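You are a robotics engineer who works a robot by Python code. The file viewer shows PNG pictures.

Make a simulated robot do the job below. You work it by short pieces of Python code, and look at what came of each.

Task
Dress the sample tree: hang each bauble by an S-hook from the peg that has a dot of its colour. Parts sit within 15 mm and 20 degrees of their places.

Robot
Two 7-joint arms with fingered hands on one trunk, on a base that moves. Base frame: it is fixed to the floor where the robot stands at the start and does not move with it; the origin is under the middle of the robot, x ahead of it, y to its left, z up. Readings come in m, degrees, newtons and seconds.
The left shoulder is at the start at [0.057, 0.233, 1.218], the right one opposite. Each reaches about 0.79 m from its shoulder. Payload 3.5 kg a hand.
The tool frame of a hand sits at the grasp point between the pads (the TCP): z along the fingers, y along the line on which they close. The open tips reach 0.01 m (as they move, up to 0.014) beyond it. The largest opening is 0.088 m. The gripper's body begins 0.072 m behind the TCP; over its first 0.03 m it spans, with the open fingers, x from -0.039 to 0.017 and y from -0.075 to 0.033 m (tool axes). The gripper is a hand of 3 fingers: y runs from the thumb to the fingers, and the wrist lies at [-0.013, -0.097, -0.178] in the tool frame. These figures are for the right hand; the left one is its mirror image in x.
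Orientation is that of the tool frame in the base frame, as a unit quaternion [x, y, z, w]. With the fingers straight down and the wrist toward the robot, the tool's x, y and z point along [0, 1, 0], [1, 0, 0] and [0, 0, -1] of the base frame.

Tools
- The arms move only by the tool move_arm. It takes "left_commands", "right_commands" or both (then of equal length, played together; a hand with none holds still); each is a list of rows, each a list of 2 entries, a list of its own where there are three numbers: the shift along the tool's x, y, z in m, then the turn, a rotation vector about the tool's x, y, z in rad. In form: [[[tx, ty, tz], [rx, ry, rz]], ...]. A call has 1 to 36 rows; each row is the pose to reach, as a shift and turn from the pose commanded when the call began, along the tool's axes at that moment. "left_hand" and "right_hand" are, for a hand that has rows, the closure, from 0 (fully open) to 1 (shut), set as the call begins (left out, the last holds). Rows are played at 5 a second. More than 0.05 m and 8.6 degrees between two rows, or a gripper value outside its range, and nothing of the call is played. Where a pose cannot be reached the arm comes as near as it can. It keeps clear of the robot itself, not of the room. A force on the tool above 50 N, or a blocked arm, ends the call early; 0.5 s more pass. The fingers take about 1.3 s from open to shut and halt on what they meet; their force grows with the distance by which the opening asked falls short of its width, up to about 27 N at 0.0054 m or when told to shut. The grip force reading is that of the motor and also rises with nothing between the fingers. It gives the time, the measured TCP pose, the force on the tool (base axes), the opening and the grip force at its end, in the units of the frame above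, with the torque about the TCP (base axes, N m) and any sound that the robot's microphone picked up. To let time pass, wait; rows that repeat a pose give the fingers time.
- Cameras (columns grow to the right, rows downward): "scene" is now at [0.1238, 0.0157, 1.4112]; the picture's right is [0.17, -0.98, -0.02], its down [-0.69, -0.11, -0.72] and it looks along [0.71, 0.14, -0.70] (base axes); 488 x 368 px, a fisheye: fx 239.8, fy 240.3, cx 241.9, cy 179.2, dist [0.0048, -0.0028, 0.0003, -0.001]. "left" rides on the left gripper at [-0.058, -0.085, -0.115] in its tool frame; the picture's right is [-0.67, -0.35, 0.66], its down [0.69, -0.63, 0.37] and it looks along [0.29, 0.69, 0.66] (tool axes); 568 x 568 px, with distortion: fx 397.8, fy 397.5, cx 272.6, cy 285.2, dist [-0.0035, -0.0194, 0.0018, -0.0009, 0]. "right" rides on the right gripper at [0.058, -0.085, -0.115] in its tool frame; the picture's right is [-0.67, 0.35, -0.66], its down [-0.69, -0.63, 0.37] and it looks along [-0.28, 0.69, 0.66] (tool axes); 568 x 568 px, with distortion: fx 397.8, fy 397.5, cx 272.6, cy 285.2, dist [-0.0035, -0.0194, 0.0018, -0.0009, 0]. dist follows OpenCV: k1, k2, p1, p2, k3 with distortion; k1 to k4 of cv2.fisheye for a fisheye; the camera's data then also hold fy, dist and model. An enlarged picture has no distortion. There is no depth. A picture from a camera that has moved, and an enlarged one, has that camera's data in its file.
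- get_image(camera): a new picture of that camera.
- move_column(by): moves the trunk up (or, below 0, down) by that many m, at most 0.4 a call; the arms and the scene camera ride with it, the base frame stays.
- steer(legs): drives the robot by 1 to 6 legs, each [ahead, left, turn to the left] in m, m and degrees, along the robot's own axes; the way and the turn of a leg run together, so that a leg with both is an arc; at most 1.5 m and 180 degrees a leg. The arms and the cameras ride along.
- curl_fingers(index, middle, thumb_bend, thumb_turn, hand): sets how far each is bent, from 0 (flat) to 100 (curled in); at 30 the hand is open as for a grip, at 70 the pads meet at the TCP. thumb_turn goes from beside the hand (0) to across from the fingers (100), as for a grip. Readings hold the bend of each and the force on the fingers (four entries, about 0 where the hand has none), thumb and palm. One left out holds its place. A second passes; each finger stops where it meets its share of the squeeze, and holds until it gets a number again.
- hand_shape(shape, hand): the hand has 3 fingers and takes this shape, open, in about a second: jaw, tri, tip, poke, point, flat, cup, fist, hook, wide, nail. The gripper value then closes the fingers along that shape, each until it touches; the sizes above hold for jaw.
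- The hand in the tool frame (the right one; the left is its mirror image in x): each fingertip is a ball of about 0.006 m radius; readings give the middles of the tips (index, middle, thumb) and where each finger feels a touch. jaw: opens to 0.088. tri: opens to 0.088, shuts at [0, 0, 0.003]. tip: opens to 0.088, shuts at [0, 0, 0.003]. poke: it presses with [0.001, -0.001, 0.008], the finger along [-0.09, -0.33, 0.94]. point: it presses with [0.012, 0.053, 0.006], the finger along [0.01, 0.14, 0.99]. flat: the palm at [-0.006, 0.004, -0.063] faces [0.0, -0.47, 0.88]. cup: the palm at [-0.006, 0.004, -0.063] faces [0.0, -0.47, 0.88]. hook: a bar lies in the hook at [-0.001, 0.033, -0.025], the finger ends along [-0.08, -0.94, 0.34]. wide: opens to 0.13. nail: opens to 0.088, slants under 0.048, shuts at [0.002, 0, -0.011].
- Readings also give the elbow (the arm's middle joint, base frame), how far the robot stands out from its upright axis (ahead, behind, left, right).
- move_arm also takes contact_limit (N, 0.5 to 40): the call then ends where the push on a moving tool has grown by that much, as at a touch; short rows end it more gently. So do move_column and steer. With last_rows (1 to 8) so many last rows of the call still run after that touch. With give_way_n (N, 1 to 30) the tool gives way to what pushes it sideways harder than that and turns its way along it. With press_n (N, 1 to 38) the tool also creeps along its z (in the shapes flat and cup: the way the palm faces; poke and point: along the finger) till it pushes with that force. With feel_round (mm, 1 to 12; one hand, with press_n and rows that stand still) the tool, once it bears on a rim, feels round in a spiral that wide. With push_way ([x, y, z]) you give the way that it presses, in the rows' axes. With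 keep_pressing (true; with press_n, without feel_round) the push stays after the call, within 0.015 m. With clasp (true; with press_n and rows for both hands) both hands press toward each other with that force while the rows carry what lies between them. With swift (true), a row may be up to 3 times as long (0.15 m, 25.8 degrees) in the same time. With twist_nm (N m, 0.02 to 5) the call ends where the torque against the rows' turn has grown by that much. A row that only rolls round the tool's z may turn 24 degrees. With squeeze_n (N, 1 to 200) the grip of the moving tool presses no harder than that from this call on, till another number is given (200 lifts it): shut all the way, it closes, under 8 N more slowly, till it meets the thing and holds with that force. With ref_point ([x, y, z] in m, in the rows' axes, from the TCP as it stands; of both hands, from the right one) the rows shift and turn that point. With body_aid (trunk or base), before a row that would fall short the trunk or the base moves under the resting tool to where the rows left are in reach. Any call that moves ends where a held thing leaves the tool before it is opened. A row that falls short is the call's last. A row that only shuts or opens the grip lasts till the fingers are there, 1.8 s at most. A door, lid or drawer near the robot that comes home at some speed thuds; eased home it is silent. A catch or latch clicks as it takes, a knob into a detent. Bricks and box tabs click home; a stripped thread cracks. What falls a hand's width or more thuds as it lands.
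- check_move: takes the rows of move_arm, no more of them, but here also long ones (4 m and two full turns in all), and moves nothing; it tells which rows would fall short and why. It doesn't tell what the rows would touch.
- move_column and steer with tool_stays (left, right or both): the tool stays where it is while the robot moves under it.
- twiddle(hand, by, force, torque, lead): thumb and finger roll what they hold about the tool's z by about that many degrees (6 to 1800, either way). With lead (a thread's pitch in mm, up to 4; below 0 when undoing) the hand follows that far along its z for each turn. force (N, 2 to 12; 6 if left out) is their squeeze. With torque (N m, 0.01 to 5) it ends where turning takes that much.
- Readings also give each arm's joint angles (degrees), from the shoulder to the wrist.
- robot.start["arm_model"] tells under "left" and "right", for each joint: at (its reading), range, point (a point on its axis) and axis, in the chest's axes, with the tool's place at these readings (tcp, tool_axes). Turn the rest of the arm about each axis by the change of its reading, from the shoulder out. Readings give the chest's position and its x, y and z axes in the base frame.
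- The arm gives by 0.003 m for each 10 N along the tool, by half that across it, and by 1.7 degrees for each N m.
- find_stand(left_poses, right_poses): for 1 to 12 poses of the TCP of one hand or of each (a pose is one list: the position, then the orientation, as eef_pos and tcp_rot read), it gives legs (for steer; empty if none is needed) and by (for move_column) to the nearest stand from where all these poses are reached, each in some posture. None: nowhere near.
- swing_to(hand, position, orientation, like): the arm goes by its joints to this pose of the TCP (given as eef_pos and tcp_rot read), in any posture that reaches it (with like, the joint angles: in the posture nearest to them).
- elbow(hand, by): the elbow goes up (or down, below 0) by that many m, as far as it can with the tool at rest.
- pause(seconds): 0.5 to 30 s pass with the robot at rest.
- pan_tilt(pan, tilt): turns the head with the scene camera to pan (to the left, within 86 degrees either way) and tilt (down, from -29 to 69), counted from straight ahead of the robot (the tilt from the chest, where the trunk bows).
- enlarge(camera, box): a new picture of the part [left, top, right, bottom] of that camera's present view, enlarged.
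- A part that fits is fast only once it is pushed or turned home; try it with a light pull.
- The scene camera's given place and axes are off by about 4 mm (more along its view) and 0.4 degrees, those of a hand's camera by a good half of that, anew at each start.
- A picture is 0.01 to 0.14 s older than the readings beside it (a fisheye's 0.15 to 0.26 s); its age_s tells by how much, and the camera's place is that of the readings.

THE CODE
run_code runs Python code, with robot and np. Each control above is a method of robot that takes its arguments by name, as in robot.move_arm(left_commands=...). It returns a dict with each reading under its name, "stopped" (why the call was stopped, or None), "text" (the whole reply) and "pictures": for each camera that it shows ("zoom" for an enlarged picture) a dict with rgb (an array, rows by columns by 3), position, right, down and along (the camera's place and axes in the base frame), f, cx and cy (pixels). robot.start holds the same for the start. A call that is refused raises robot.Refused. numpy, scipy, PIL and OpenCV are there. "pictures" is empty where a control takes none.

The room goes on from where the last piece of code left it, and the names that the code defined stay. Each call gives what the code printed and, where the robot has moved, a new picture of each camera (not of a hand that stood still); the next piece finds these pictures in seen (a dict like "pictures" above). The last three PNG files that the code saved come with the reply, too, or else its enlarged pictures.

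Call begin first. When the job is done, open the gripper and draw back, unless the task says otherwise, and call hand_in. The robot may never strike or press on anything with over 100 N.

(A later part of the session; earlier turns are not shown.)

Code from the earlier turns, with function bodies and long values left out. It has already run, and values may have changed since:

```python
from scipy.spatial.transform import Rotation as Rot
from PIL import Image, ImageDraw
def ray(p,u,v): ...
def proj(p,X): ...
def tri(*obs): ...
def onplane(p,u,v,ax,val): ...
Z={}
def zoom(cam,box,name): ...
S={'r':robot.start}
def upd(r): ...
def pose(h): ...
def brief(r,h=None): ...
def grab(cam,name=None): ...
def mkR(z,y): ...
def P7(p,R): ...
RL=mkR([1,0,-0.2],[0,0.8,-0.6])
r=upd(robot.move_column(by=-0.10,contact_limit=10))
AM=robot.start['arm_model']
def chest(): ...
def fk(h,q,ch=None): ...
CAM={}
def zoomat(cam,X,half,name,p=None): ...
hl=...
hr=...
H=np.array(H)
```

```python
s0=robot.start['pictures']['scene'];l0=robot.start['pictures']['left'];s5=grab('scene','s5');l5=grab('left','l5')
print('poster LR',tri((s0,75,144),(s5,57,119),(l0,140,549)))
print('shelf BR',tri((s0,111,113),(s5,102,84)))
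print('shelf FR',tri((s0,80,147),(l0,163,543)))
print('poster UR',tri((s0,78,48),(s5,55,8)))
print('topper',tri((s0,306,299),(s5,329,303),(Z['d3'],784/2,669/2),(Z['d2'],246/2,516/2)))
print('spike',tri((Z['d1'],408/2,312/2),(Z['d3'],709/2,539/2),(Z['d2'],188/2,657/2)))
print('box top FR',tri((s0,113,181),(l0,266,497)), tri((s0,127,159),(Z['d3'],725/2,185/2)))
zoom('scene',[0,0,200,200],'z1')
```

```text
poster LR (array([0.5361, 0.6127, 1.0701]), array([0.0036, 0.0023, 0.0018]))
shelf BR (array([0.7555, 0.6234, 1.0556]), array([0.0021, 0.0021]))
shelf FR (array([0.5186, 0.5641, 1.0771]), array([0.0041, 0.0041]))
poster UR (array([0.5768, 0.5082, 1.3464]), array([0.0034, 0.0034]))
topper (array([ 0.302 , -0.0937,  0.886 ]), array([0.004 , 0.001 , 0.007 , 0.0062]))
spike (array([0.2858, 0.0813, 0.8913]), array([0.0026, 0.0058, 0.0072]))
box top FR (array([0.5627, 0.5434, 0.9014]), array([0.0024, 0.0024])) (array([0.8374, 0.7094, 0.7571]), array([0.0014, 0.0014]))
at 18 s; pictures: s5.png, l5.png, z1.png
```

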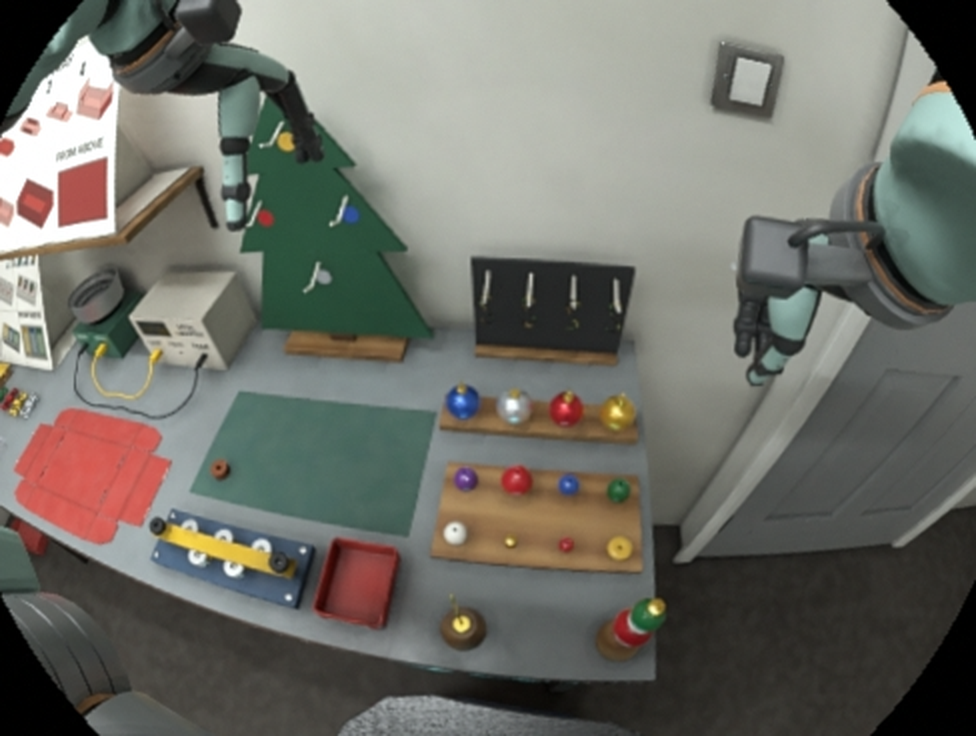

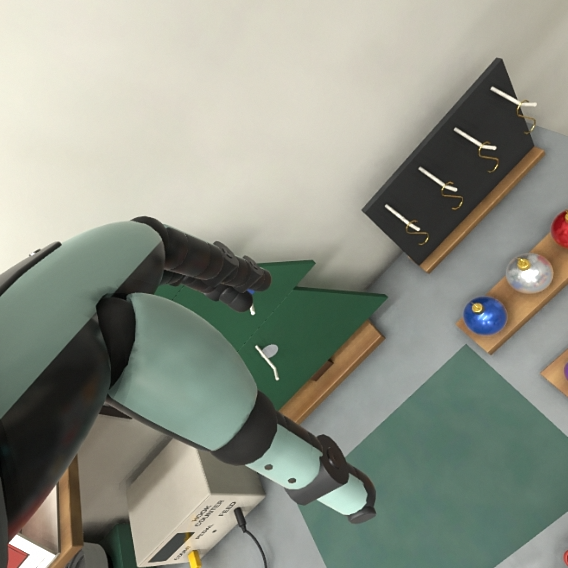

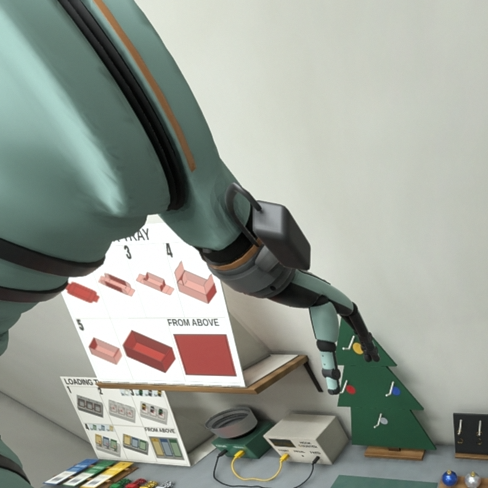

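```python
from scipy.optimize import least_squares
from scipy.spatial.transform import Slerp
def ik(h,p,R,q0=None,ch=None,w=0.002):
    q0=np.array(S['r'][h+'_joint angles'] if q0 is None else q0,float);rg=np.array(AM[h]['range'])
    def f(q):
        pp,RR,_=fk(h,q,ch);return np.r_[(pp-p)*100,(RR*R.inv()).as_rotvec()*20,(q-q0)*w]
    s=least_squares(f,np.clip(q0,rg[:,0]+2.1,rg[:,1]-2.1),bounds=(rg[:,0]+2,rg[:,1]-2))
    return s.x,np.linalg.norm(s.fun[:6])
def rows_for(h,wps,ds=0.03,da=6.,start=None):
    p0,R0=start or pose(h);rows=[];pa,Ra=p0,R0
    for p,R in wps:
        p=np.array(p,float);n=max(1,int(np.ceil(max(np.linalg.norm(p-pa)/ds,np.degrees((Ra.inv()*R).magnitude())/da))))
        rv=(Ra.inv()*R).as_rotvec()
        for k in range(1,n+1):
            pk=pa+(p-pa)*k/n;Rk=Ra*Rot.from_rotvec(rv*k/n)
            rows.append([R0.inv().apply(pk-p0).tolist(),(R0.inv()*Rk).as_rotvec().tolist()])
        pa,Ra=p,R
    return rows
def check(h,wps,ds=0.08,da=12):
    return robot.check_move(**{h+'_commands':rows_for(h,wps,ds,da)})['text']
def goto(h,wps,ds=0.03,da=6.,hold=0,quiet=False,**kw):
    if not isinstance(wps,list): wps=[wps]
    rows=rows_for(h,wps,ds,da);rows+= [rows[-1]]*hold
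    assert len(rows)<=36,len(rows)
    r=upd(robot.move_arm(**{h+'_commands':rows},**kw))
    p,R=pose(h)
    if not quiet or r['stopped']:
        brief(r,h);print(' err mm',(p-wps[-1][0])*1000,'deg %.2f'%np.degrees((R.inv()*wps[-1][1]).magnitude()))
    return r
def rel(h,d,rv=(0,0,0),n=None,ds=0.01,da=3.,hold=0,about=None,quiet=False,**kw):
    # shift d and turn rv (degrees) in base axes, about the point 'about' (base), from the commanded pose
    p,R=pose(h);d=np.array(d,float);rv=np.radians(np.array(rv,float))
    n=n or max(1,int(np.ceil(max(np.linalg.norm(d)/ds,np.degrees(np.linalg.norm(rv))/da))))
    c=p if about is None else np.array(about);rows=[]
    for k in range(1,n+1):
        Q=Rot.from_rotvec(rv*k/n);pk=c+Q.apply(p-c)+d*k/n
        rows.append([R.inv().apply(pk-p).tolist(),R.inv().apply(rv*k/n).tolist()])
    rows+=[rows[-1]]*hold
    r=upd(robot.move_arm(**{h+'_commands':rows},**kw))
    if not quiet or r['stopped']: brief(r,h)
    return r
def grip(h,c,n=4,**kw):
    r=upd(robot.move_arm(**{h+'_commands':[[[0,0,0],[0,0,0]]]*n,h+'_hand':c},**kw))
    print(h,'open',r[h+'_opening'],'gf',r[h+'_gripper_force'],'ff',r[h+'_finger forces'],'tips',r[h+'_fingertips'],'bend',r[h+'_bend'],r['stopped']);return r
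def predict(h,wps,ds=0.04,da=8):
    p0,R0=pose(h);q=np.array(S['r'][h+'_joint angles'],float)
    for row in rows_for(h,wps,ds,da):
        p=p0+R0.apply(row[0]);R=R0*Rot.from_rotvec(row[1]);q,e=ik(h,p,R,q)
        pts=fk(h,q)[2];print(np.round(q),'e%.2f'%e,'elb',np.round(pts[3],3),'wr',np.round(pts[5],3))
RL0=mkR([0.75,-0.6,0.25],[0.5,0.8,0.1])
pc=s5['position'];pt=np.array([0.5,0.12,1.08]);d=(pt-pc)/np.linalg.norm(pt-pc);print(d)
# tool x along the line of sight
x=d;z=np.array([0.55,-0.8,0.2]);z-=x*(x@z);z/=np.linalg.norm(z);RV=Rot.from_matrix(np.stack([x,np.cross(z,x),z],1));print(RV.as_matrix().T)
print(check('left',[(pt,RV)]));predict('left',[(pt,RV)])
```

```text
[ 0.793   0.2546 -0.5535]
[[ 0.793   0.2546 -0.5535]
 [ 0.3984  0.4707  0.7872]
 [ 0.461  -0.8448  0.2718]]
every row is in reach
left fingertips at the last pose, as now bent (base frame): [[0.516, 0.14, 1.124], [0.528, 0.143, 1.117], [0.48, 0.095, 1.043]]
[ 115.   90.  -58.  124.  125. -102.   97.] e0.00 elb [0.213 0.483 1.233] wr [0.332 0.242 1.336]
[110.  94. -56. 129. 117. -89.  95.] e0.00 elb [0.196 0.495 1.223] wr [0.323 0.254 1.314]
[105.  99. -55. 133. 107. -76.  94.] e0.00 elb [0.178 0.505 1.215] wr [0.316 0.264 1.29 ]
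[100. 102. -55. 137.  95. -62.  95.] e0.00 elb [0.16  0.511 1.21 ] wr [0.311 0.273 1.263]
[ 95. 105. -56. 140.  80. -50. 101.] e0.00 elb [0.147 0.515 1.206] wr [0.308 0.279 1.234]
[ 68. 105. -34. 142.  62. -42. 111.] e0.01 elb [0.145 0.52  1.19 ] wr [0.308 0.284 1.203]
[ 38.  84.  -3. 142.  59. -53. 104.] e0.08 elb [0.179 0.526 1.081] wr [0.311 0.287 1.172]
[ 33.  70.  -0. 142.  51. -51.  98.] e0.28 elb [0.19  0.509 1.007] wr [0.317 0.288 1.139]
[ 29.  59.  -1. 142.  39. -46.  95.] e0.01 elb [0.187 0.485 0.952] wr [0.321 0.283 1.105]
[ 26.  50.  -3. 140.  30. -36.  89.] e0.00 elb [0.179 0.458 0.907] wr [0.331 0.277 1.072]
[ 23.  41.  -5. 137.  21. -25.  84.] e0.00 elb [0.17  0.427 0.872] wr [0.342 0.269 1.039]
[ 21.  34.  -6. 132.  14. -13.  78.] e0.00 elb [0.162 0.395 0.846] wr [0.356 0.258 1.007]
[ 21.  27.  -8. 126.   9.   0.  73.] e0.00 elb [0.158 0.364 0.827] wr [0.372 0.244 0.977]
[ 21.  21.  -9. 120.   5.  14.  68.] e0.00 elb [0.158 0.335 0.816] wr [0.389 0.228 0.948]
at 18 s; pictures: scene
```

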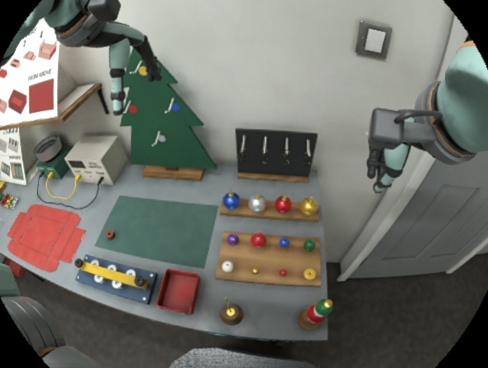

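```python
pt=np.array([0.45,0.16,1.2]);d=(pt-pc)/np.linalg.norm(pt-pc);print(pc,d)
x=d;z=np.array([0,-0.3,-1.]);z-=x*(x@z);z/=np.linalg.norm(z);RV=Rot.from_matrix(np.stack([x,np.cross(z,x),z],1));print(RV.as_matrix().T)
print(check('left',[(pt,RV)]));predict('left',[(pt,RV)],da=15)
```

```text
[0.1857 0.0191 1.2994] [ 0.8375  0.4465 -0.315 ]
[[ 0.8375  0.4465 -0.315 ]
 [ 0.5261 -0.8145  0.2444]
 [-0.1475 -0.3704 -0.9171]]
every row is in reach
left fingertips at the last pose, as now bent (base frame): [[0.47, 0.116, 1.214], [0.482, 0.122, 1.209], [0.422, 0.2, 1.189]]
[ 113.   89.  -56.  118.  133. -102.   83.] e0.00 elb [0.222 0.479 1.232] wr [0.348 0.253 1.355]
[107.  89. -51. 115. 135. -92.  67.] e0.00 elb [0.22  0.485 1.22 ] wr [0.362 0.274 1.353]
[101.  88. -46. 111. 140. -86.  51.] e0.00 elb [0.226 0.487 1.208] wr [0.381 0.291 1.349]
[ 96.  85. -42. 107. 148. -83.  36.] e0.00 elb [0.24  0.484 1.193] wr [0.406 0.304 1.343]
[ 92.  80. -38. 101. 156. -85.  25.] e0.00 elb [0.262 0.476 1.177] wr [0.436 0.31  1.335]
at 18 s; pictures: scene
```

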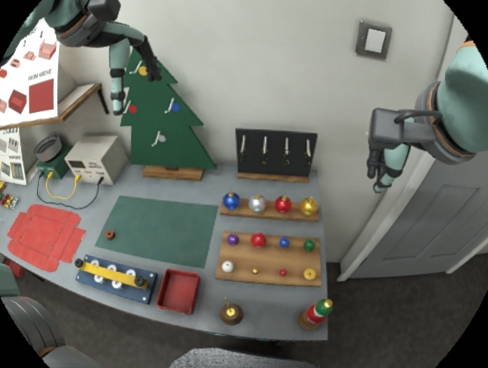

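```python
goto('left',(pt,RV))
upd(robot.pan_tilt(pan=20,tilt=15))
grip('left',1.0,n=8);robot.pause(seconds=0.5);zoomat('scene',pose('left')[0]+[0,0.01,0.025],45,'j1')
r=upd(robot.hand_shape(shape='tip',hand='left'));print(r['left_fingertips'])
grip('left',0.85,n=8);robot.pause(seconds=0.5);zoomat('scene',pose('left')[0]+[0,0.01,0.025],45,'j2')
grip('left',1.0,n=8);robot.pause(seconds=0.5);zoomat('scene',pose('left')[0]+[0,0.01,0.025],45,'j3')
```

```text
left pos [0.4498, 0.1586, 1.2017] q [0.945, 0.258, -0.12, 0.163] F [0.6, -0.1, 0.1] open 0.0877 gf 0.0 J [92.6, 81.2, -38.3, 101.5, 156.2, -84.6, 24.8] elb [0.258, 0.4751, 1.183]
 err mm [-0.2 -1.4  1.7] deg 0.29
left open 0.0 gf 27.5 ff [0.0, 0.0, 0.0, 0.0, 0.0, 0.0] tips [[-0.0051, -0.0022, 0.0021], [0.0095, 0.0, 0.0021], [0.0016, 0.0012, 0.0002]] bend [72.0, 72.0, 74.0, 100.0] None
[[-0.0004, 0.044, 0.004], [0.0067, -0.0042, -0.0375], [0.0004, -0.0468, 0.0019]]
left open 0.0125 gf 0.1 ff [0.1, 0.1, 0.0, 0.1, 0.1, 0.0] tips [[-0.0003, 0.0118, 0.0035], [0.0071, -0.0032, -0.0401], [0.0001, -0.0131, 0.003]] bend [64.0, 93.0, 65.0, 100.0] None
left open 0.0 gf 26.9 ff [0.0, 0.0, 0.0, 0.1, 0.0, 0.0] tips [[-0.0055, -0.0189, -0.0085], [0.0076, 0.0033, -0.0439], [0.0028, 0.0141, -0.0055]] bend [80.0, 95.0, 87.0, 100.0] None
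at 35 s; pictures: scene, left, j1.png, j2.png, j3.png
```

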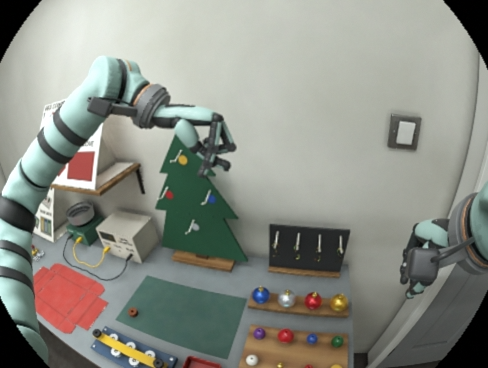

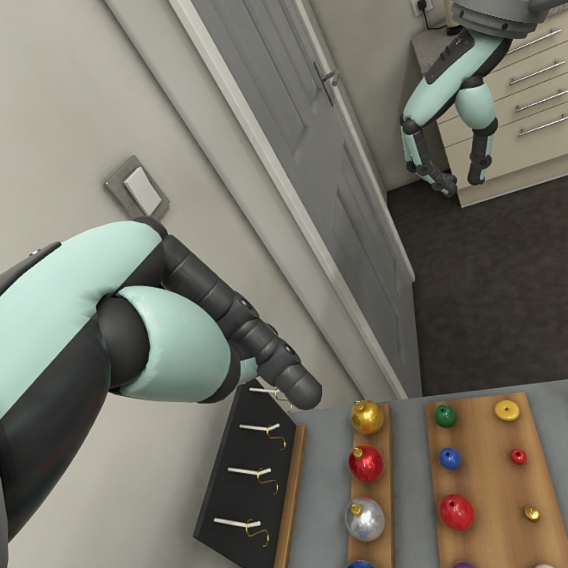

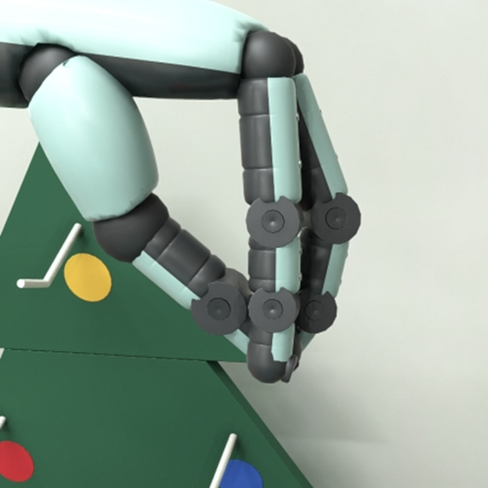

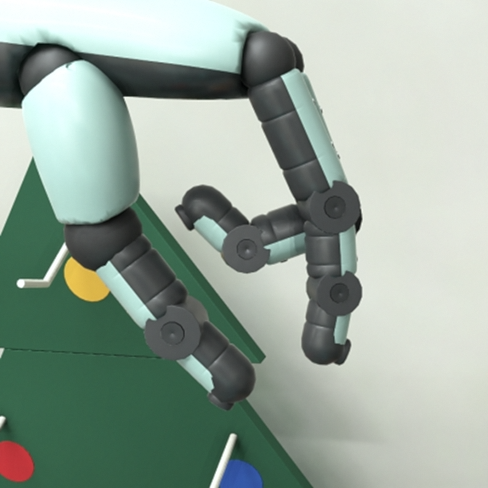

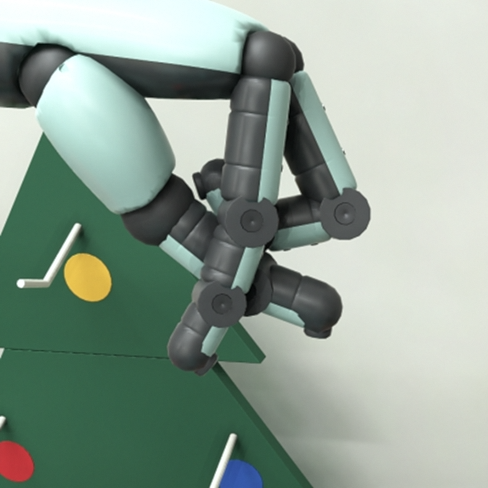

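```python
grip('left',0.5,n=8)
r=upd(robot.hand_shape(shape='jaw',hand='left'));print(r['left_fingertips'])
for c in [0.5,0.8,0.86,0.9,0.94,0.975,0.995]:
    print(c,end=' ');grip('left',c,n=6)
zoomat('scene',pose('left')[0]+[0,0.01,0.025],45,'j1')
zoom('left',[220,280,370,430],'j2')
grip('left',0.85,n=6)
```

```text
left open 0.043 gf 0.0 ff [0.0, 0.0, 0.0, 0.0, 0.1, 0.1] tips [[-0.0002, 0.0276, 0.0033], [0.0067, -0.0025, -0.0396], [0.0009, -0.0284, 0.0016]] bend [49.0, 93.0, 52.0, 100.0] None
[[-0.0046, 0.049, 0.0022], [0.0097, 0.0444, 0.0042], [0.0, -0.049, -0.0002]]
0.5 left open 0.0435 gf 0.1 ff [0.0, 0.0, 0.0, 0.0, 0.1, 0.0] tips [[-0.0054, 0.028, 0.0038], [0.0084, 0.0273, 0.0028], [-0.0002, -0.0291, 0.002]] bend [50.0, 50.0, 50.0, 100.0] None
0.8 left open 0.0174 gf 0.1 ff [0.1, 0.0, 0.0, 0.0, 0.1, 0.0] tips [[-0.005, 0.0139, 0.0028], [0.0093, 0.0143, 0.0047], [-0.0007, -0.015, 0.0034]] bend [63.0, 62.0, 63.0, 100.0] None
0.86 left open 0.0134 gf 0.1 ff [0.0, 0.1, 0.0, 0.0, 0.0, 0.0] tips [[-0.0053, 0.0119, 0.0025], [0.0092, 0.0126, 0.0033], [0.0003, -0.0128, 0.0019]] bend [65.0, 65.0, 64.0, 100.0] None
0.9 left open 0.0083 gf 0.1 ff [0.0, 0.1, 0.0, 0.0, 0.0, 0.0] tips [[-0.0052, 0.0099, 0.003], [0.0084, 0.0104, 0.0036], [0.0001, -0.0098, 0.0026]] bend [67.0, 66.0, 66.0, 100.0] None
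0.94 left open 0.0068 gf 0.0 ff [0.1, 0.0, 0.0, 0.0, 0.1, 0.1] tips [[-0.0043, 0.009, 0.003], [0.0085, 0.009, 0.0032], [0.0002, -0.0092, 0.002]] bend [68.0, 67.0, 67.0, 100.0] None
0.975 left open 0.0025 gf 0.1 ff [0.0, 0.0, 0.0, 0.1, 0.0, 0.0] tips [[-0.0046, 0.0079, 0.003], [0.0101, 0.0057, 0.0035], [-0.0004, -0.0066, 0.0021]] bend [70.0, 69.0, 69.0, 100.0] None
0.995 left open 0.0 gf 26.9 ff [0.1, 0.0, 0.1, 0.0, 0.0, 0.1] tips [[-0.0049, -0.0023, 0.0022], [0.0093, 0.0009, 0.0017], [0.0016, 0.0048, -0.0012]] bend [72.0, 72.0, 74.0, 100.0] None
left open 0.0114 gf 0.1 ff [0.0, 0.0, 0.1, 0.0, 0.1, 0.1] tips [[-0.0051, 0.0125, 0.0034], [0.009, 0.0127, 0.004], [0.0001, -0.0133, 0.0031]] bend [64.0, 64.0, 66.0, 100.0] None
at 52 s; pictures: scene, left, j1.png, j2.png
```

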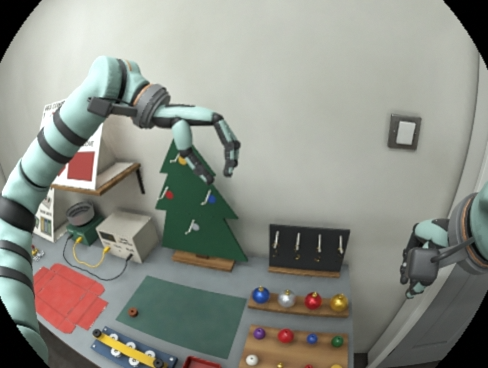

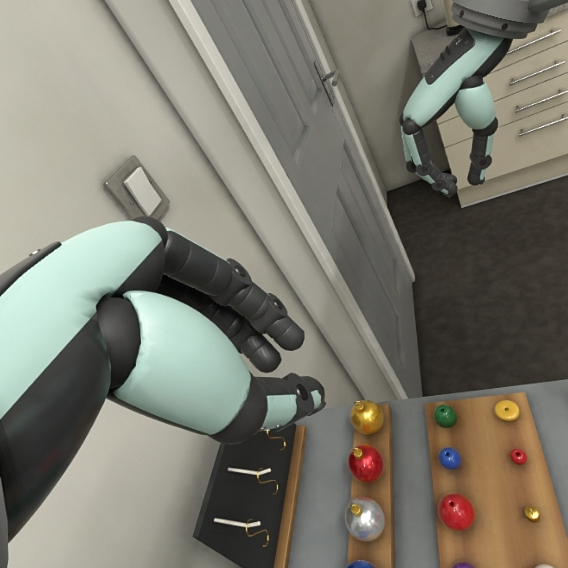

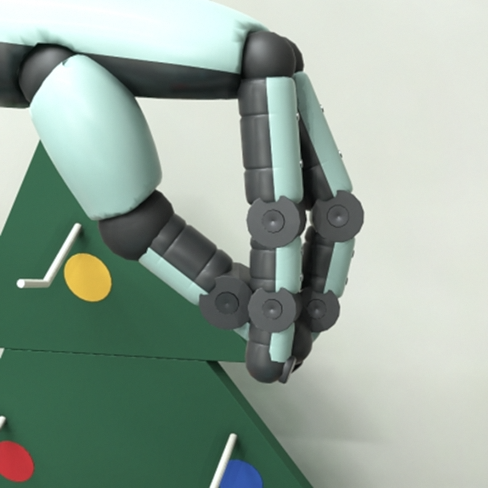

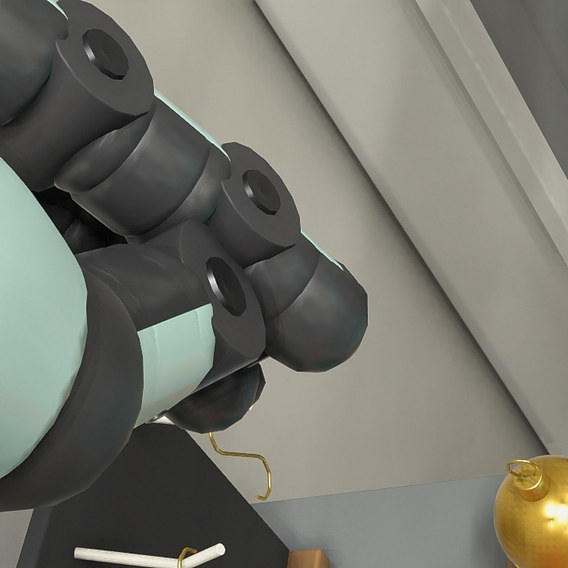

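```python
zoom('left',[325,380,419,474],'g1')
for c in [0.98,0.988]:
    grip('left',0.85,n=5);print(c,end=' ');grip('left',c,n=8)
grip('left',0.85,n=5)
for k in range(4):
    grip('left',1.0,n=2,squeeze_n=4)
grip('left',0.85,n=6)
```

```text
left open 0.0114 gf 0.0 ff [0.0, 0.0, 0.1, 0.1, 0.0, 0.0] tips [[-0.0051, 0.0125, 0.0034], [0.009, 0.0127, 0.004], [0.0001, -0.0133, 0.0031]] bend [64.0, 64.0, 66.0, 100.0] None
0.98 left open 0.0 gf 0.1 ff [0.0, 0.0, 0.0, 0.0, 0.0, 0.0] tips [[-0.0054, 0.0069, 0.0031], [0.0095, 0.0071, 0.0035], [-0.0001, -0.0074, 0.0035]] bend [69.0, 69.0, 70.0, 100.0] None
left open 0.011 gf 0.1 ff [0.0, 0.1, 0.1, 0.0, 0.1, 0.0] tips [[-0.005, 0.0115, 0.0036], [0.0091, 0.0127, 0.003], [0.0004, -0.013, 0.0029]] bend [64.0, 64.0, 66.0, 100.0] None
0.988 left open 0.0 gf 26.1 ff [0.1, 0.0, 0.1, 0.0, 0.1, 0.1] tips [[-0.0049, -0.0036, 0.0015], [0.0119, 0.0016, 0.0022], [0.0022, 0.0053, -0.0006]] bend [72.0, 72.0, 70.0, 100.0] None
left open 0.0088 gf 0.0 ff [0.1, 0.0, 0.0, 0.0, 0.1, 0.1] tips [[-0.0045, -0.0033, -0.0032], [0.0088, 0.0054, 0.0009], [0.0007, 0.0052, -0.0048]] bend [75.0, 71.0, 78.0, 100.0] None
left open 0.0 gf 4.1 ff [0.1, 0.0, 0.0, 0.0, 0.0, 0.1] tips [[-0.0049, -0.0034, 0.0003], [0.0099, 0.0052, 0.0028], [0.0013, 0.0066, -0.0025]] bend [74.0, 70.0, 73.0, 100.0] None
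left open 0.0 gf 4.4 ff [0.1, 0.0, 0.0, 0.0, 0.0, 0.1] tips [[-0.0049, -0.0034, 0.0003], [0.0099, 0.0052, 0.0028], [0.0013, 0.0066, -0.0025]] bend [74.0, 70.0, 73.0, 100.0] None
left open 0.0 gf 3.8 ff [0.1, 0.0, 0.0, 0.1, 0.1, 0.0] tips [[-0.0049, -0.0034, 0.0003], [0.0099, 0.0052, 0.0028], [0.0013, 0.0066, -0.0025]] bend [74.0, 70.0, 73.0, 100.0] None
left open 0.0 gf 4.2 ff [0.0, 0.0, 0.1, 0.0, 0.1, 0.0] tips [[-0.0049, -0.0034, 0.0003], [0.0099, 0.0052, 0.0028], [0.0013, 0.0066, -0.0025]] bend [74.0, 70.0, 73.0, 100.0] None
left open 0.0132 gf 0.0 ff [0.1, 0.0, 0.1, 0.1, 0.0, 0.0] tips [[-0.0055, 0.0118, 0.0026], [0.0097, 0.0127, 0.0032], [-0.0001, -0.0131, 0.0025]] bend [64.0, 65.0, 64.0, 100.0] None
at 70 s; pictures: scene, g1.png
```

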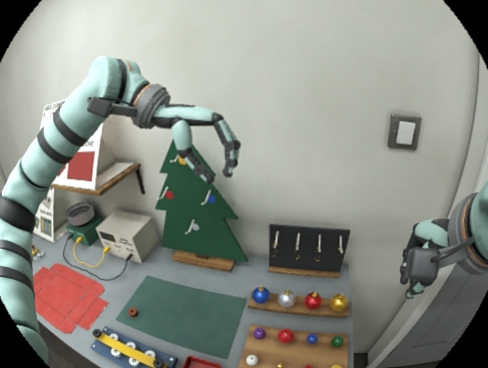

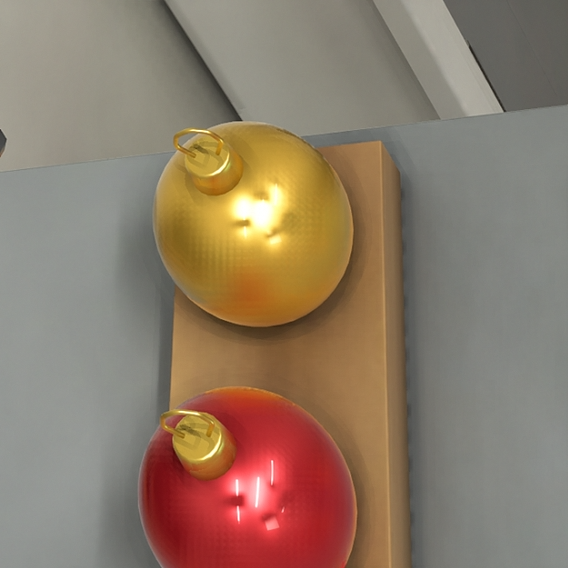

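```python
CAM['left']=(np.array([-0.058,-0.085,-0.115]),CAM['left'][1]);CAM['right']=(np.array([0.058,-0.085,-0.115]),CAM['right'][1])
def campose(h,C,T,px,Rpref):
    t,Rc=CAM[h];dc=np.array([(px[0]-272.6)/397.8,(px[1]-285.2)/397.5,1]);dc/=np.linalg.norm(dc)
    a=Rpref.apply(Rc.apply(dc));b=np.array(T,float)-C;b/=np.linalg.norm(b)
    ax=np.cross(a,b);ang=np.arctan2(np.linalg.norm(ax),a@b)
    R=Rot.from_rotvec(ax/np.linalg.norm(ax)*ang)*Rpref
    return np.array(C)-R.apply(t),R
Rdown=mkR([0,0,-1],[1,0,0])
def Rz(a): return Rot.from_euler('z',a,degrees=True)
def Rx(a): return Rot.from_euler('x',a,degrees=True)
def Ry(a): return Rot.from_euler('y',a,degrees=True)
pr,Rr=campose('right',np.array([0.55,-0.17,1.06]),[0.684,0.132,0.86],(190,200),Rz(60)*Rdown)
print(pr,Rr.as_matrix().T);print(check('right',[(pr,Rr)]));predict('right',[(pr,Rr)],ds=0.08,da=15)
def hookR(yaw,phi=40,beta=10):
    Q=Rz(yaw);s=np.array([0,0.477,0.879]);n=np.array([0,-0.879,0.477]);X=np.array([1.,0,0]);f,b=np.radians([phi,beta])
    z0=np.cos(f)*X+np.sin(f)*n;y=-np.cos(f)*n+np.sin(f)*X;z=np.cos(b)*z0-np.sin(b)*s
    return Q*mkR(z,y)
RH=hookR(4,38,8);print(RH.as_matrix().T)
pre=np.array([0.684,0.134,0.8635])-RH.apply([0,0,0.09])+[0,0,0.06];print(pre)
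print(check('left',[(pre,RH)]));predict('left',[(pre,RH)],ds=0.05,da=10)
```

```text
[ 0.6443 -0.0968  0.9622] [[-0.8978  0.4371  0.0542]
 [ 0.4383  0.8744  0.208 ]
 [ 0.0435  0.2105 -0.9766]]
right hand would fall short: row 5, 6 (row 5: joint 7 at its end (1 is at the shoulder); short by 0.043 m and 9.0 degrees; another posture of the arm reaches the last pose; with body_aid the robot looks for a place from which the rows are in reach)
right fingertips at the last pose, as now bent (base frame): [[0.645, -0.085, 0.963], [0.657, -0.091, 0.962], [0.64, -0.106, 0.958]]
[ 117.   72.  -72.  130. -125.   93. -131.] e0.00 elb [ 0.292 -0.424  1.237] wr [ 0.345 -0.142  1.253]
[ 107.   72.  -71.  122. -122.   75. -144.] e0.00 elb [ 0.299 -0.435  1.202] wr [ 0.402 -0.167  1.219]
[  98.   69.  -70.  111. -113.   61. -163.] e0.00 elb [ 0.313 -0.433  1.168] wr [ 0.465 -0.19   1.185]
[ 117.   65. -104.  102.  -90.   28. -170.] e2.49 elb [ 0.32  -0.401  1.222] wr [ 0.505 -0.197  1.142]
[ 116.   59. -113.   95.  -90.   11. -170.] e6.53 elb [ 0.34  -0.375  1.214] wr [ 0.529 -0.194  1.096]
[[-0.0817 -0.4037 -0.9112]
 [ 0.5659  0.7338 -0.3758]
 [ 0.8204 -0.5464  0.1685]]
[0.6102 0.1832 0.9083]
every row is in reach
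left fingertips at the last pose, as now bent (base frame): [[0.619, 0.193, 0.91], [0.617, 0.187, 0.895], [0.603, 0.173, 0.913]]
[ 84.  84. -37. 105. 152. -72.  23.] e0.00 elb [0.244 0.491 1.164] wr [0.435 0.323 1.299]
[ 76.  87. -36. 109. 149. -59.  21.] e0.00 elb [0.226 0.502 1.152] wr [0.433 0.334 1.26 ]
[ 69.  89. -35. 112. 146. -46.  19.] e0.00 elb [0.21  0.511 1.143] wr [0.429 0.341 1.221]
[ 62.  91. -35. 116. 143. -33.  18.] e0.00 elb [0.199 0.517 1.136] wr [0.424 0.344 1.182]
[ 57.  91. -37. 119. 140. -20.  18.] e0.00 elb [0.192 0.52  1.128] wr [0.418 0.344 1.144]
[ 56.  91. -42. 121. 137.  -6.  17.] e0.00 elb [0.19  0.521 1.122] wr [0.412 0.339 1.107]
[ 56.  90. -49. 123. 137.   7.  14.] e0.00 elb [0.195 0.521 1.115] wr [0.406 0.331 1.072]
[ 54.  87. -52. 123. 138.  19.  10.] e0.00 elb [0.202 0.518 1.098] wr [0.401 0.319 1.04 ]
[ 52.  82. -54. 124. 137.  30.   7.] e0.00 elb [0.211 0.513 1.074] wr [0.397 0.304 1.01 ]
[ 49.  77. -54. 123. 136.  40.   5.] e0.00 elb [0.219 0.506 1.046] wr [0.395 0.287 0.982]
[ 47.  71. -54. 121. 135.  49.   4.] e0.00 elb [0.228 0.494 1.017] wr [0.394 0.268 0.958]
[ 46.  65. -54. 119. 133.  57.   4.] e0.00 elb [0.235 0.479 0.988] wr [0.396 0.247 0.937]
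[ 44.  59. -54. 115. 132.  65.   4.] e0.00 elb [0.241 0.461 0.961] wr [0.401 0.226 0.919]
[ 44.  53. -53. 112. 130.  71.   5.] e0.00 elb [0.248 0.44  0.937] wr [0.408 0.204 0.903]
at 70 s; pictures: scene
```

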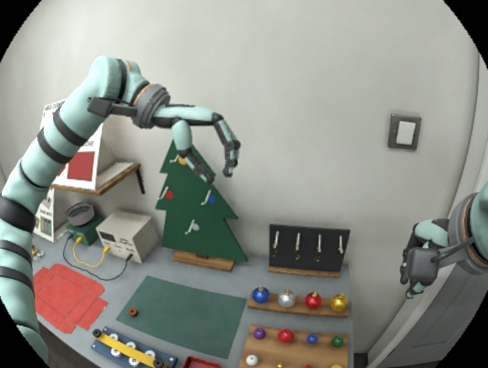

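```python
upd(robot.pan_tilt(pan=14,tilt=32))
pre=np.array([0.58,0.19,0.97])
goto('left',(pre,RH),ds=0.02,da=4)
Rp=mkR([0.6,0.7,-0.35],[0.7,-0.6,0])
pr,Rr=campose('right',np.array([0.53,-0.19,1.06]),[0.684,0.132,0.86],(200,220),Rp)
print(pr,Rr.as_matrix().T);print(check('right',[(pr,Rr)]));predict('right',[(pr,Rr)],ds=0.08,da=12)
mid=(np.array([0.52,-0.17,1.05]),mkR([0.9,-0.1,-0.2],[0,-1,0.3]))
print(check('right',[mid,(pr,Rr)]));predict('right',[mid,(pr,Rr)],ds=0.08,da=12)
```

```text
left pos [0.5788, 0.1912, 0.9698] q [0.062, 0.643, -0.359, 0.674] F [0.4, -0.2, 0.5] open 0.0132 gf 0.1 J [55.2, 66.0, -61.7, 127.3, 135.6, 85.6, 3.8] elb [0.2592, 0.4725, 1.0128]
 err mm [-1.2  1.2 -0.2] deg 0.22
[ 0.5445 -0.0825  0.9503] [[ 0.376   0.3034  0.8755]
 [ 0.8676  0.2166 -0.4477]
 [-0.3255  0.9279 -0.1818]]
every row is in reach
right fingertips at the last pose, as now bent (base frame): [[0.555, -0.076, 0.95], [0.55, -0.08, 0.938], [0.535, -0.082, 0.955]]
[ 117.   73.  -68.  131. -120.   99. -118.] e0.00 elb [ 0.289 -0.427  1.238] wr [ 0.33  -0.144  1.266]
[ 106.   75.  -64.  129. -116.   86. -114.] e0.00 elb [ 0.288 -0.447  1.204] wr [ 0.365 -0.172  1.238]
[  96.   77.  -61.  125. -111.   74. -112.] e0.00 elb [ 0.285 -0.461  1.171] wr [ 0.398 -0.199  1.204]
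[  86.   76.  -59.  120. -104.   62. -112.] e0.00 elb [ 0.283 -0.469  1.138] wr [ 0.431 -0.224  1.164]
[  76.   73.  -55.  114.  -95.   52. -117.] e0.00 elb [ 0.284 -0.471  1.102] wr [ 0.461 -0.245  1.118]
[  67.   68.  -51.  106.  -84.   47. -125.] e0.00 elb [ 0.286 -0.465  1.057] wr [ 0.488 -0.261  1.068]
[  58.   60.  -45.   97.  -75.   47. -137.] e0.00 elb [ 0.288 -0.45   1.007] wr [ 0.514 -0.272  1.015]
right hand would fall short: row 3, 4, 5, 6, 7, 8, 9, 10, 12, 13, 14, 15, 16, 17, 18, 19 (row 3: joint 4, 5 at its end (1 is at the shoulder); short by 0.008 m and 6.0 degrees; another posture of the arm reaches the last pose; with body_aid the robot looks for a place from which the rows are in reach)
right fingertips at the last pose, as now bent (base frame): [[0.555, -0.076, 0.95], [0.55, -0.08, 0.938], [0.535, -0.082, 0.955]]
[ 127.   71.  -72.  138. -132.  111. -111.] e0.00 elb [ 0.283 -0.412  1.268] wr [ 0.284 -0.124  1.264]
[ 110.   67.  -57.  142. -157.  131. -114.] e0.03 elb [ 0.315 -0.412  1.215] wr [ 0.276 -0.128  1.239]
[ 116.   67.  -69.  142. -162.  129. -101.] e1.28 elb [ 0.311 -0.406  1.233] wr [ 0.284 -0.12   1.221]
[ 168.   53. -132.  142. -141.   83.  -43.] e1.71 elb [ 0.212 -0.306  1.388] wr [ 0.287 -0.11   1.192]
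[ 168.   41. -138.  142. -147.   88.  -22.] e1.57 elb [ 0.22  -0.25   1.394] wr [ 0.29  -0.101  1.158]
[ 168.   29. -144.  142. -149.   91.   -1.] e0.57 elb [ 0.224 -0.186  1.389] wr [ 0.291 -0.099  1.124]
[ 163.   23. -144.  139. -151.  100.    8.] e0.00 elb [ 0.248 -0.16   1.369] wr [ 0.301 -0.091  1.095]
[ 158.   18. -144.  133. -148.  107.   14.] e0.00 elb [ 0.272 -0.141  1.345] wr [ 0.322 -0.077  1.07 ]
[ 152.   15. -144.  126. -145.  113.   19.] e0.00 elb [ 0.292 -0.13   1.321] wr [ 0.348 -0.062  1.048]
[ 153.   20. -145.  131. -155.  107.   23.] e0.00 elb [ 0.293 -0.154  1.331] wr [ 0.335 -0.085  1.055]
[ 153.   26. -145.  135. -162.  101.   25.] e0.75 elb [ 0.294 -0.184  1.339] wr [ 0.33  -0.102  1.066]
[ 154.   31. -145.  135. -162.   88.   26.] e2.54 elb [ 0.286 -0.208  1.349] wr [ 0.333 -0.11   1.083]
[ 155.   40. -145.  135. -162.   73.   22.] e4.17 elb [ 0.279 -0.255  1.355] wr [ 0.348 -0.129  1.106]
[  80.   79.  -63.  133. -162.   68.  -43.] e4.00 elb [ 0.267 -0.483  1.125] wr [ 0.379 -0.219  1.107]
[  53.   68.  -38.  130. -162.   63.  -59.] e1.44 elb [ 0.254 -0.483  1.026] wr [ 0.387 -0.232  1.074]
[  51.   67.  -38.  126. -152.   51.  -64.] e0.00 elb [ 0.251 -0.481  1.016] wr [ 0.404 -0.242  1.057]
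[  53.   67.  -39.  118. -126.   40.  -82.] e0.00 elb [ 0.256 -0.479  1.017] wr [ 0.437 -0.258  1.046]
[  51.   60.  -36.  108. -101.   44. -111.] e0.00 elb [ 0.266 -0.462  0.992] wr [ 0.474 -0.268  1.032]
[  52.   53.  -34.   96.  -87.   56. -135.] e0.00 elb [ 0.282 -0.437  0.972] wr [ 0.514 -0.272  1.015]
at 79 s; pictures: scene, left
```

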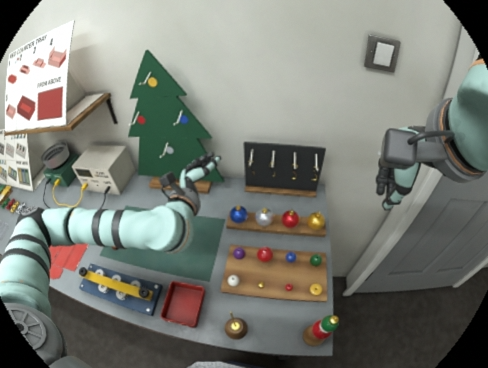

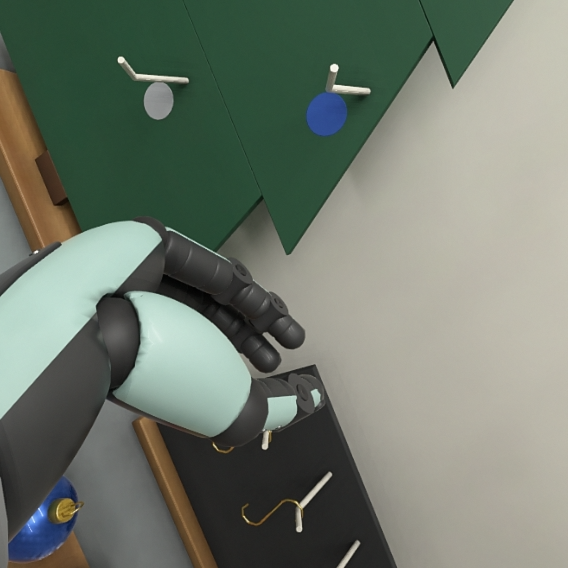

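```python
goto('right',(pr+[0,0,0.02],Rr),ds=0.02,da=4)
zoomat('left',[0.65,0.31,1.025],50,'tb1');zoomat('left',[0.645,0.376,0.92],50,'ts1')
zoomat('right',[0.684,0.132,0.865],48,'hr')
```

```text
right pos [0.5446, -0.0822, 0.9684] q [-0.577, -0.507, -0.236, 0.595] F [0.7, -0.3, -0.3] open 0.0076 gf 0.0 J [61.0, 61.9, -45.4, 98.6, -73.2, 46.7, -134.6] elb [0.2892, -0.4528, 1.0217]
 err mm [ 0.0966  0.2772 -1.8616] deg 0.36
at 83 s; pictures: scene, right, tb1.png, ts1.png, hr.png
```

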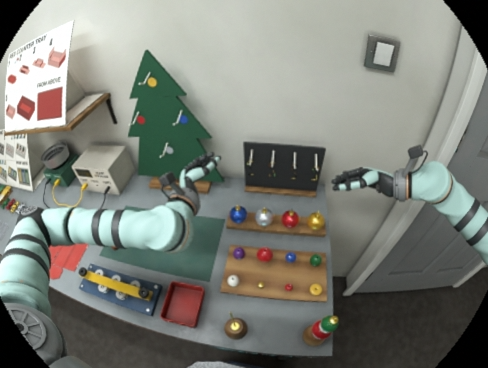

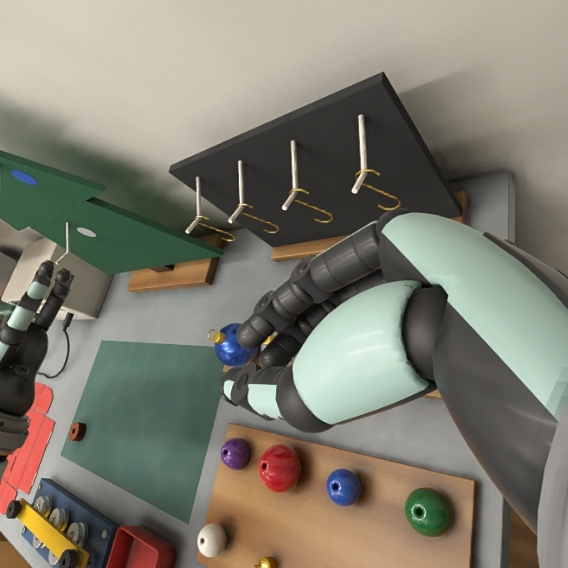

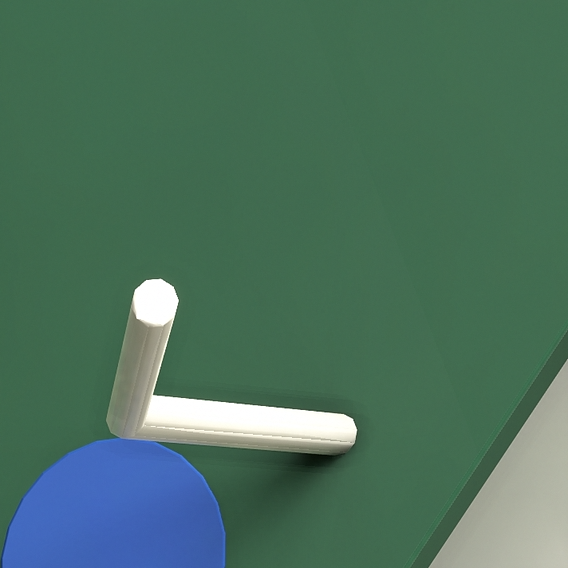

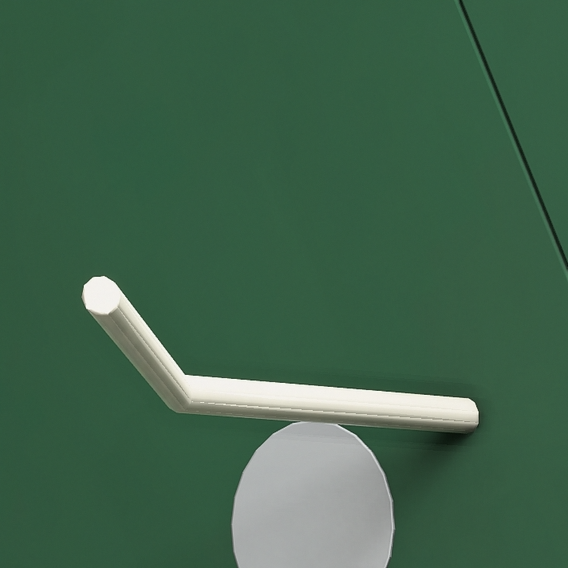

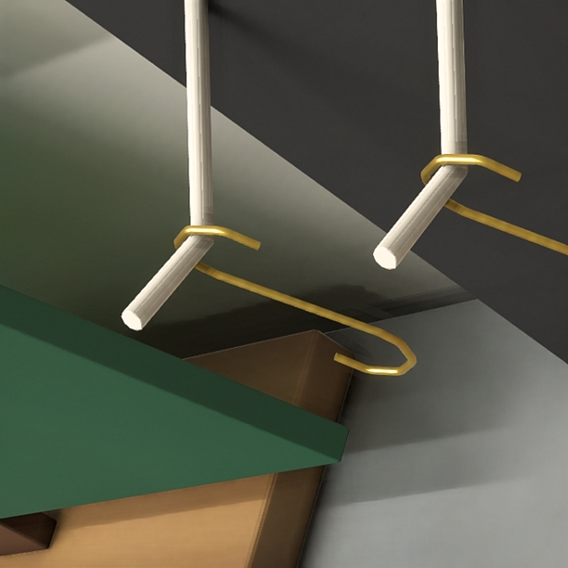

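```python
zoomat('left',[0.675,0.07,0.87],48,'h2l');zoomat('right',[0.675,0.07,0.87],48,'h2r')
G=np.array([0.684,0.134,0.8635])
goto('left',[(G-RH.apply([0,0,0.05])+[0,0,0.03],RH),(G-RH.apply([0,0,0.04]),RH)],ds=0.012,hold=2)
zoomat('left',G,55,'hl2');zoomat('right',G-RH.apply([0,0,0.015]),55,'hr2')
def mont(names,out,cols=2,size=None):
    ims=[Image.fromarray(Z[n]['rgb']) if isinstance(n,str) else n for n in names];w,h=568,568
    M=Image.new('RGB',(w*min(cols,len(ims)),h*((len(ims)+cols-1)//cols)))
    for i,im in enumerate(ims): M.paste(im,(w*(i%cols),h*(i//cols)))
    M.save(out+'.png')
mont(['h2l','h2r'],'m1');mont(['hl2','hr2'],'m2')
import os
for n in ['h2l','h2r','hl2','hr2']: os.remove(n+'.png')
```

```text
left pos [0.6504, 0.1549, 0.8573] q [0.062, 0.642, -0.359, 0.674] F [0.2, -0.5, 0.9] open 0.0132 gf 0.0 J [53.9, 46.6, -66.5, 96.5, 126.4, 71.3, 17.3] elb [0.2888, 0.3993, 0.9394]
 err mm [-0.7829 -0.9546  0.539 ] deg 0.16
at 87 s; pictures: scene, left, m1.png, m2.png
```

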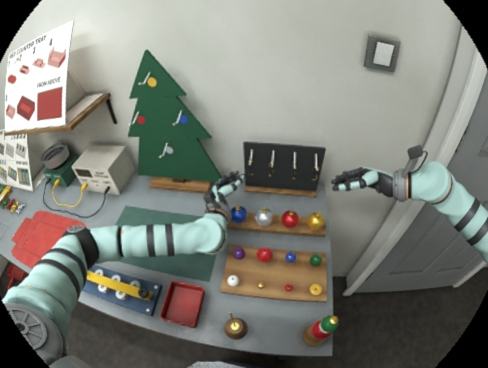

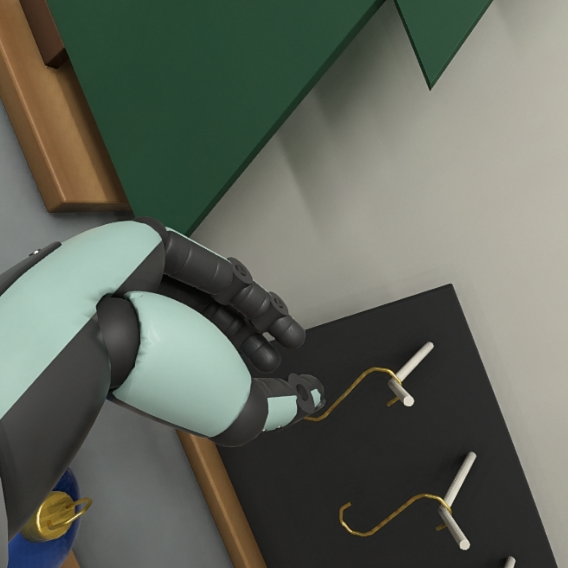

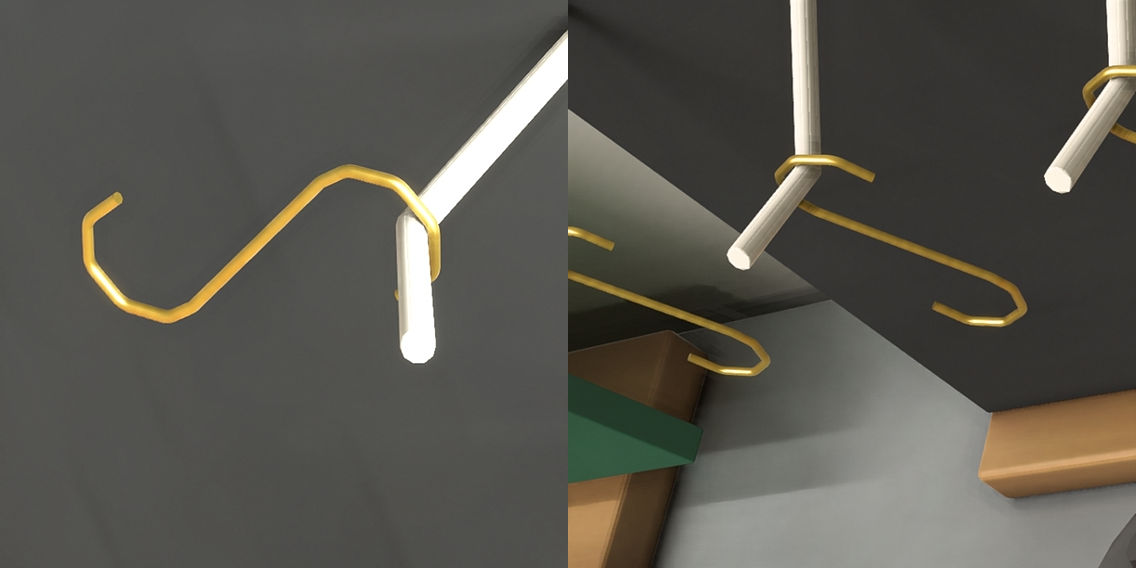

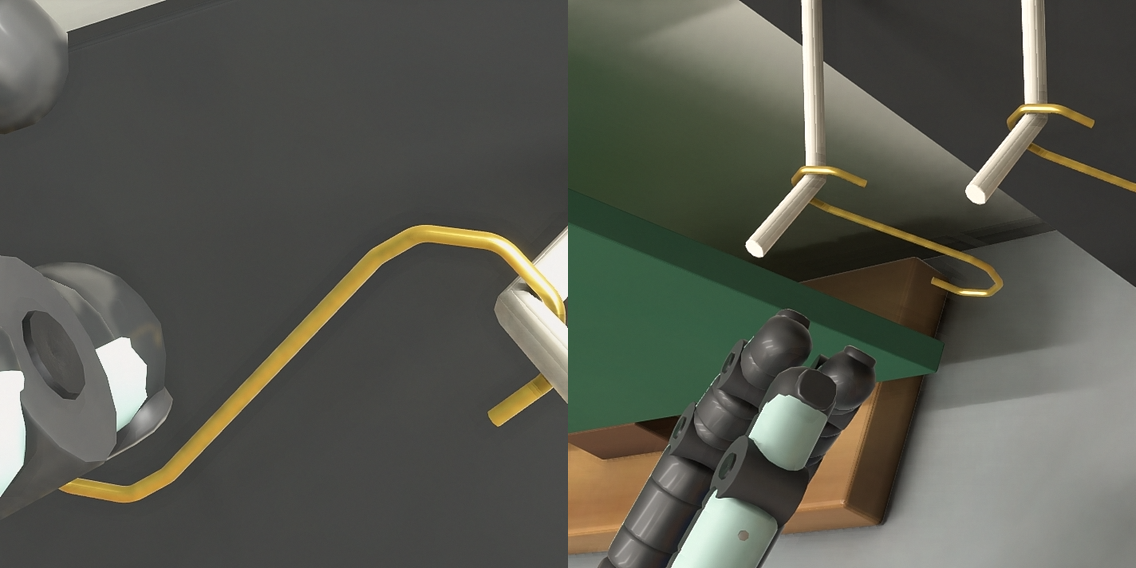

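```python
def tips(h):
    p,R=pose(h);return p+R.apply(np.array(S['r'][h+'_fingertips']))
def over(name,pts=(),lines=(),balls=(),p=None):
    p=p or Z[name];im=Image.fromarray(p['rgb']).copy();d=ImageDraw.Draw(im)
    for X in pts:
        u,v=proj(p,X);d.line([u-5,v,u+5,v],fill=(255,0,255));d.line([u,v-5,u,v+5],fill=(255,0,255))
    for L in lines:
        d.line([tuple(a) for a in proj(p,L)],fill=(0,255,255))
    for X,r in balls:
        o=np.array(X)-p['position'];n=o/np.linalg.norm(o);a=np.cross(n,[0.3,0.2,1]);a/=np.linalg.norm(a);b=np.cross(n,a)
        t=np.linspace(0,2*np.pi,40);C=X+r*(np.outer(np.cos(t),a)+np.outer(np.sin(t),b))/np.sqrt(1-(r/np.linalg.norm(o))**2)
        d.line([tuple(a) for a in proj(p,C)],fill=(0,255,0))
    return im
Z['lfull']=grab('left')
zoomat('left',pose('left')[0],60,'fl');zoomat('right',pose('left')[0],48,'fr')
T=tips('left');print(S['r']['left_fingertips'])
mont([over('fl',balls=[(t,0.006) for t in T]),over('fr',balls=[(t,0.006) for t in T],lines=[H])],'m1')
os.remove('fl.png');os.remove('fr.png')
```

```text
[[-0.0055, 0.0118, 0.0026], [0.0097, 0.0127, 0.0032], [-0.0001, -0.0131, 0.0025]]
at 87 s; pictures: m1.png
```

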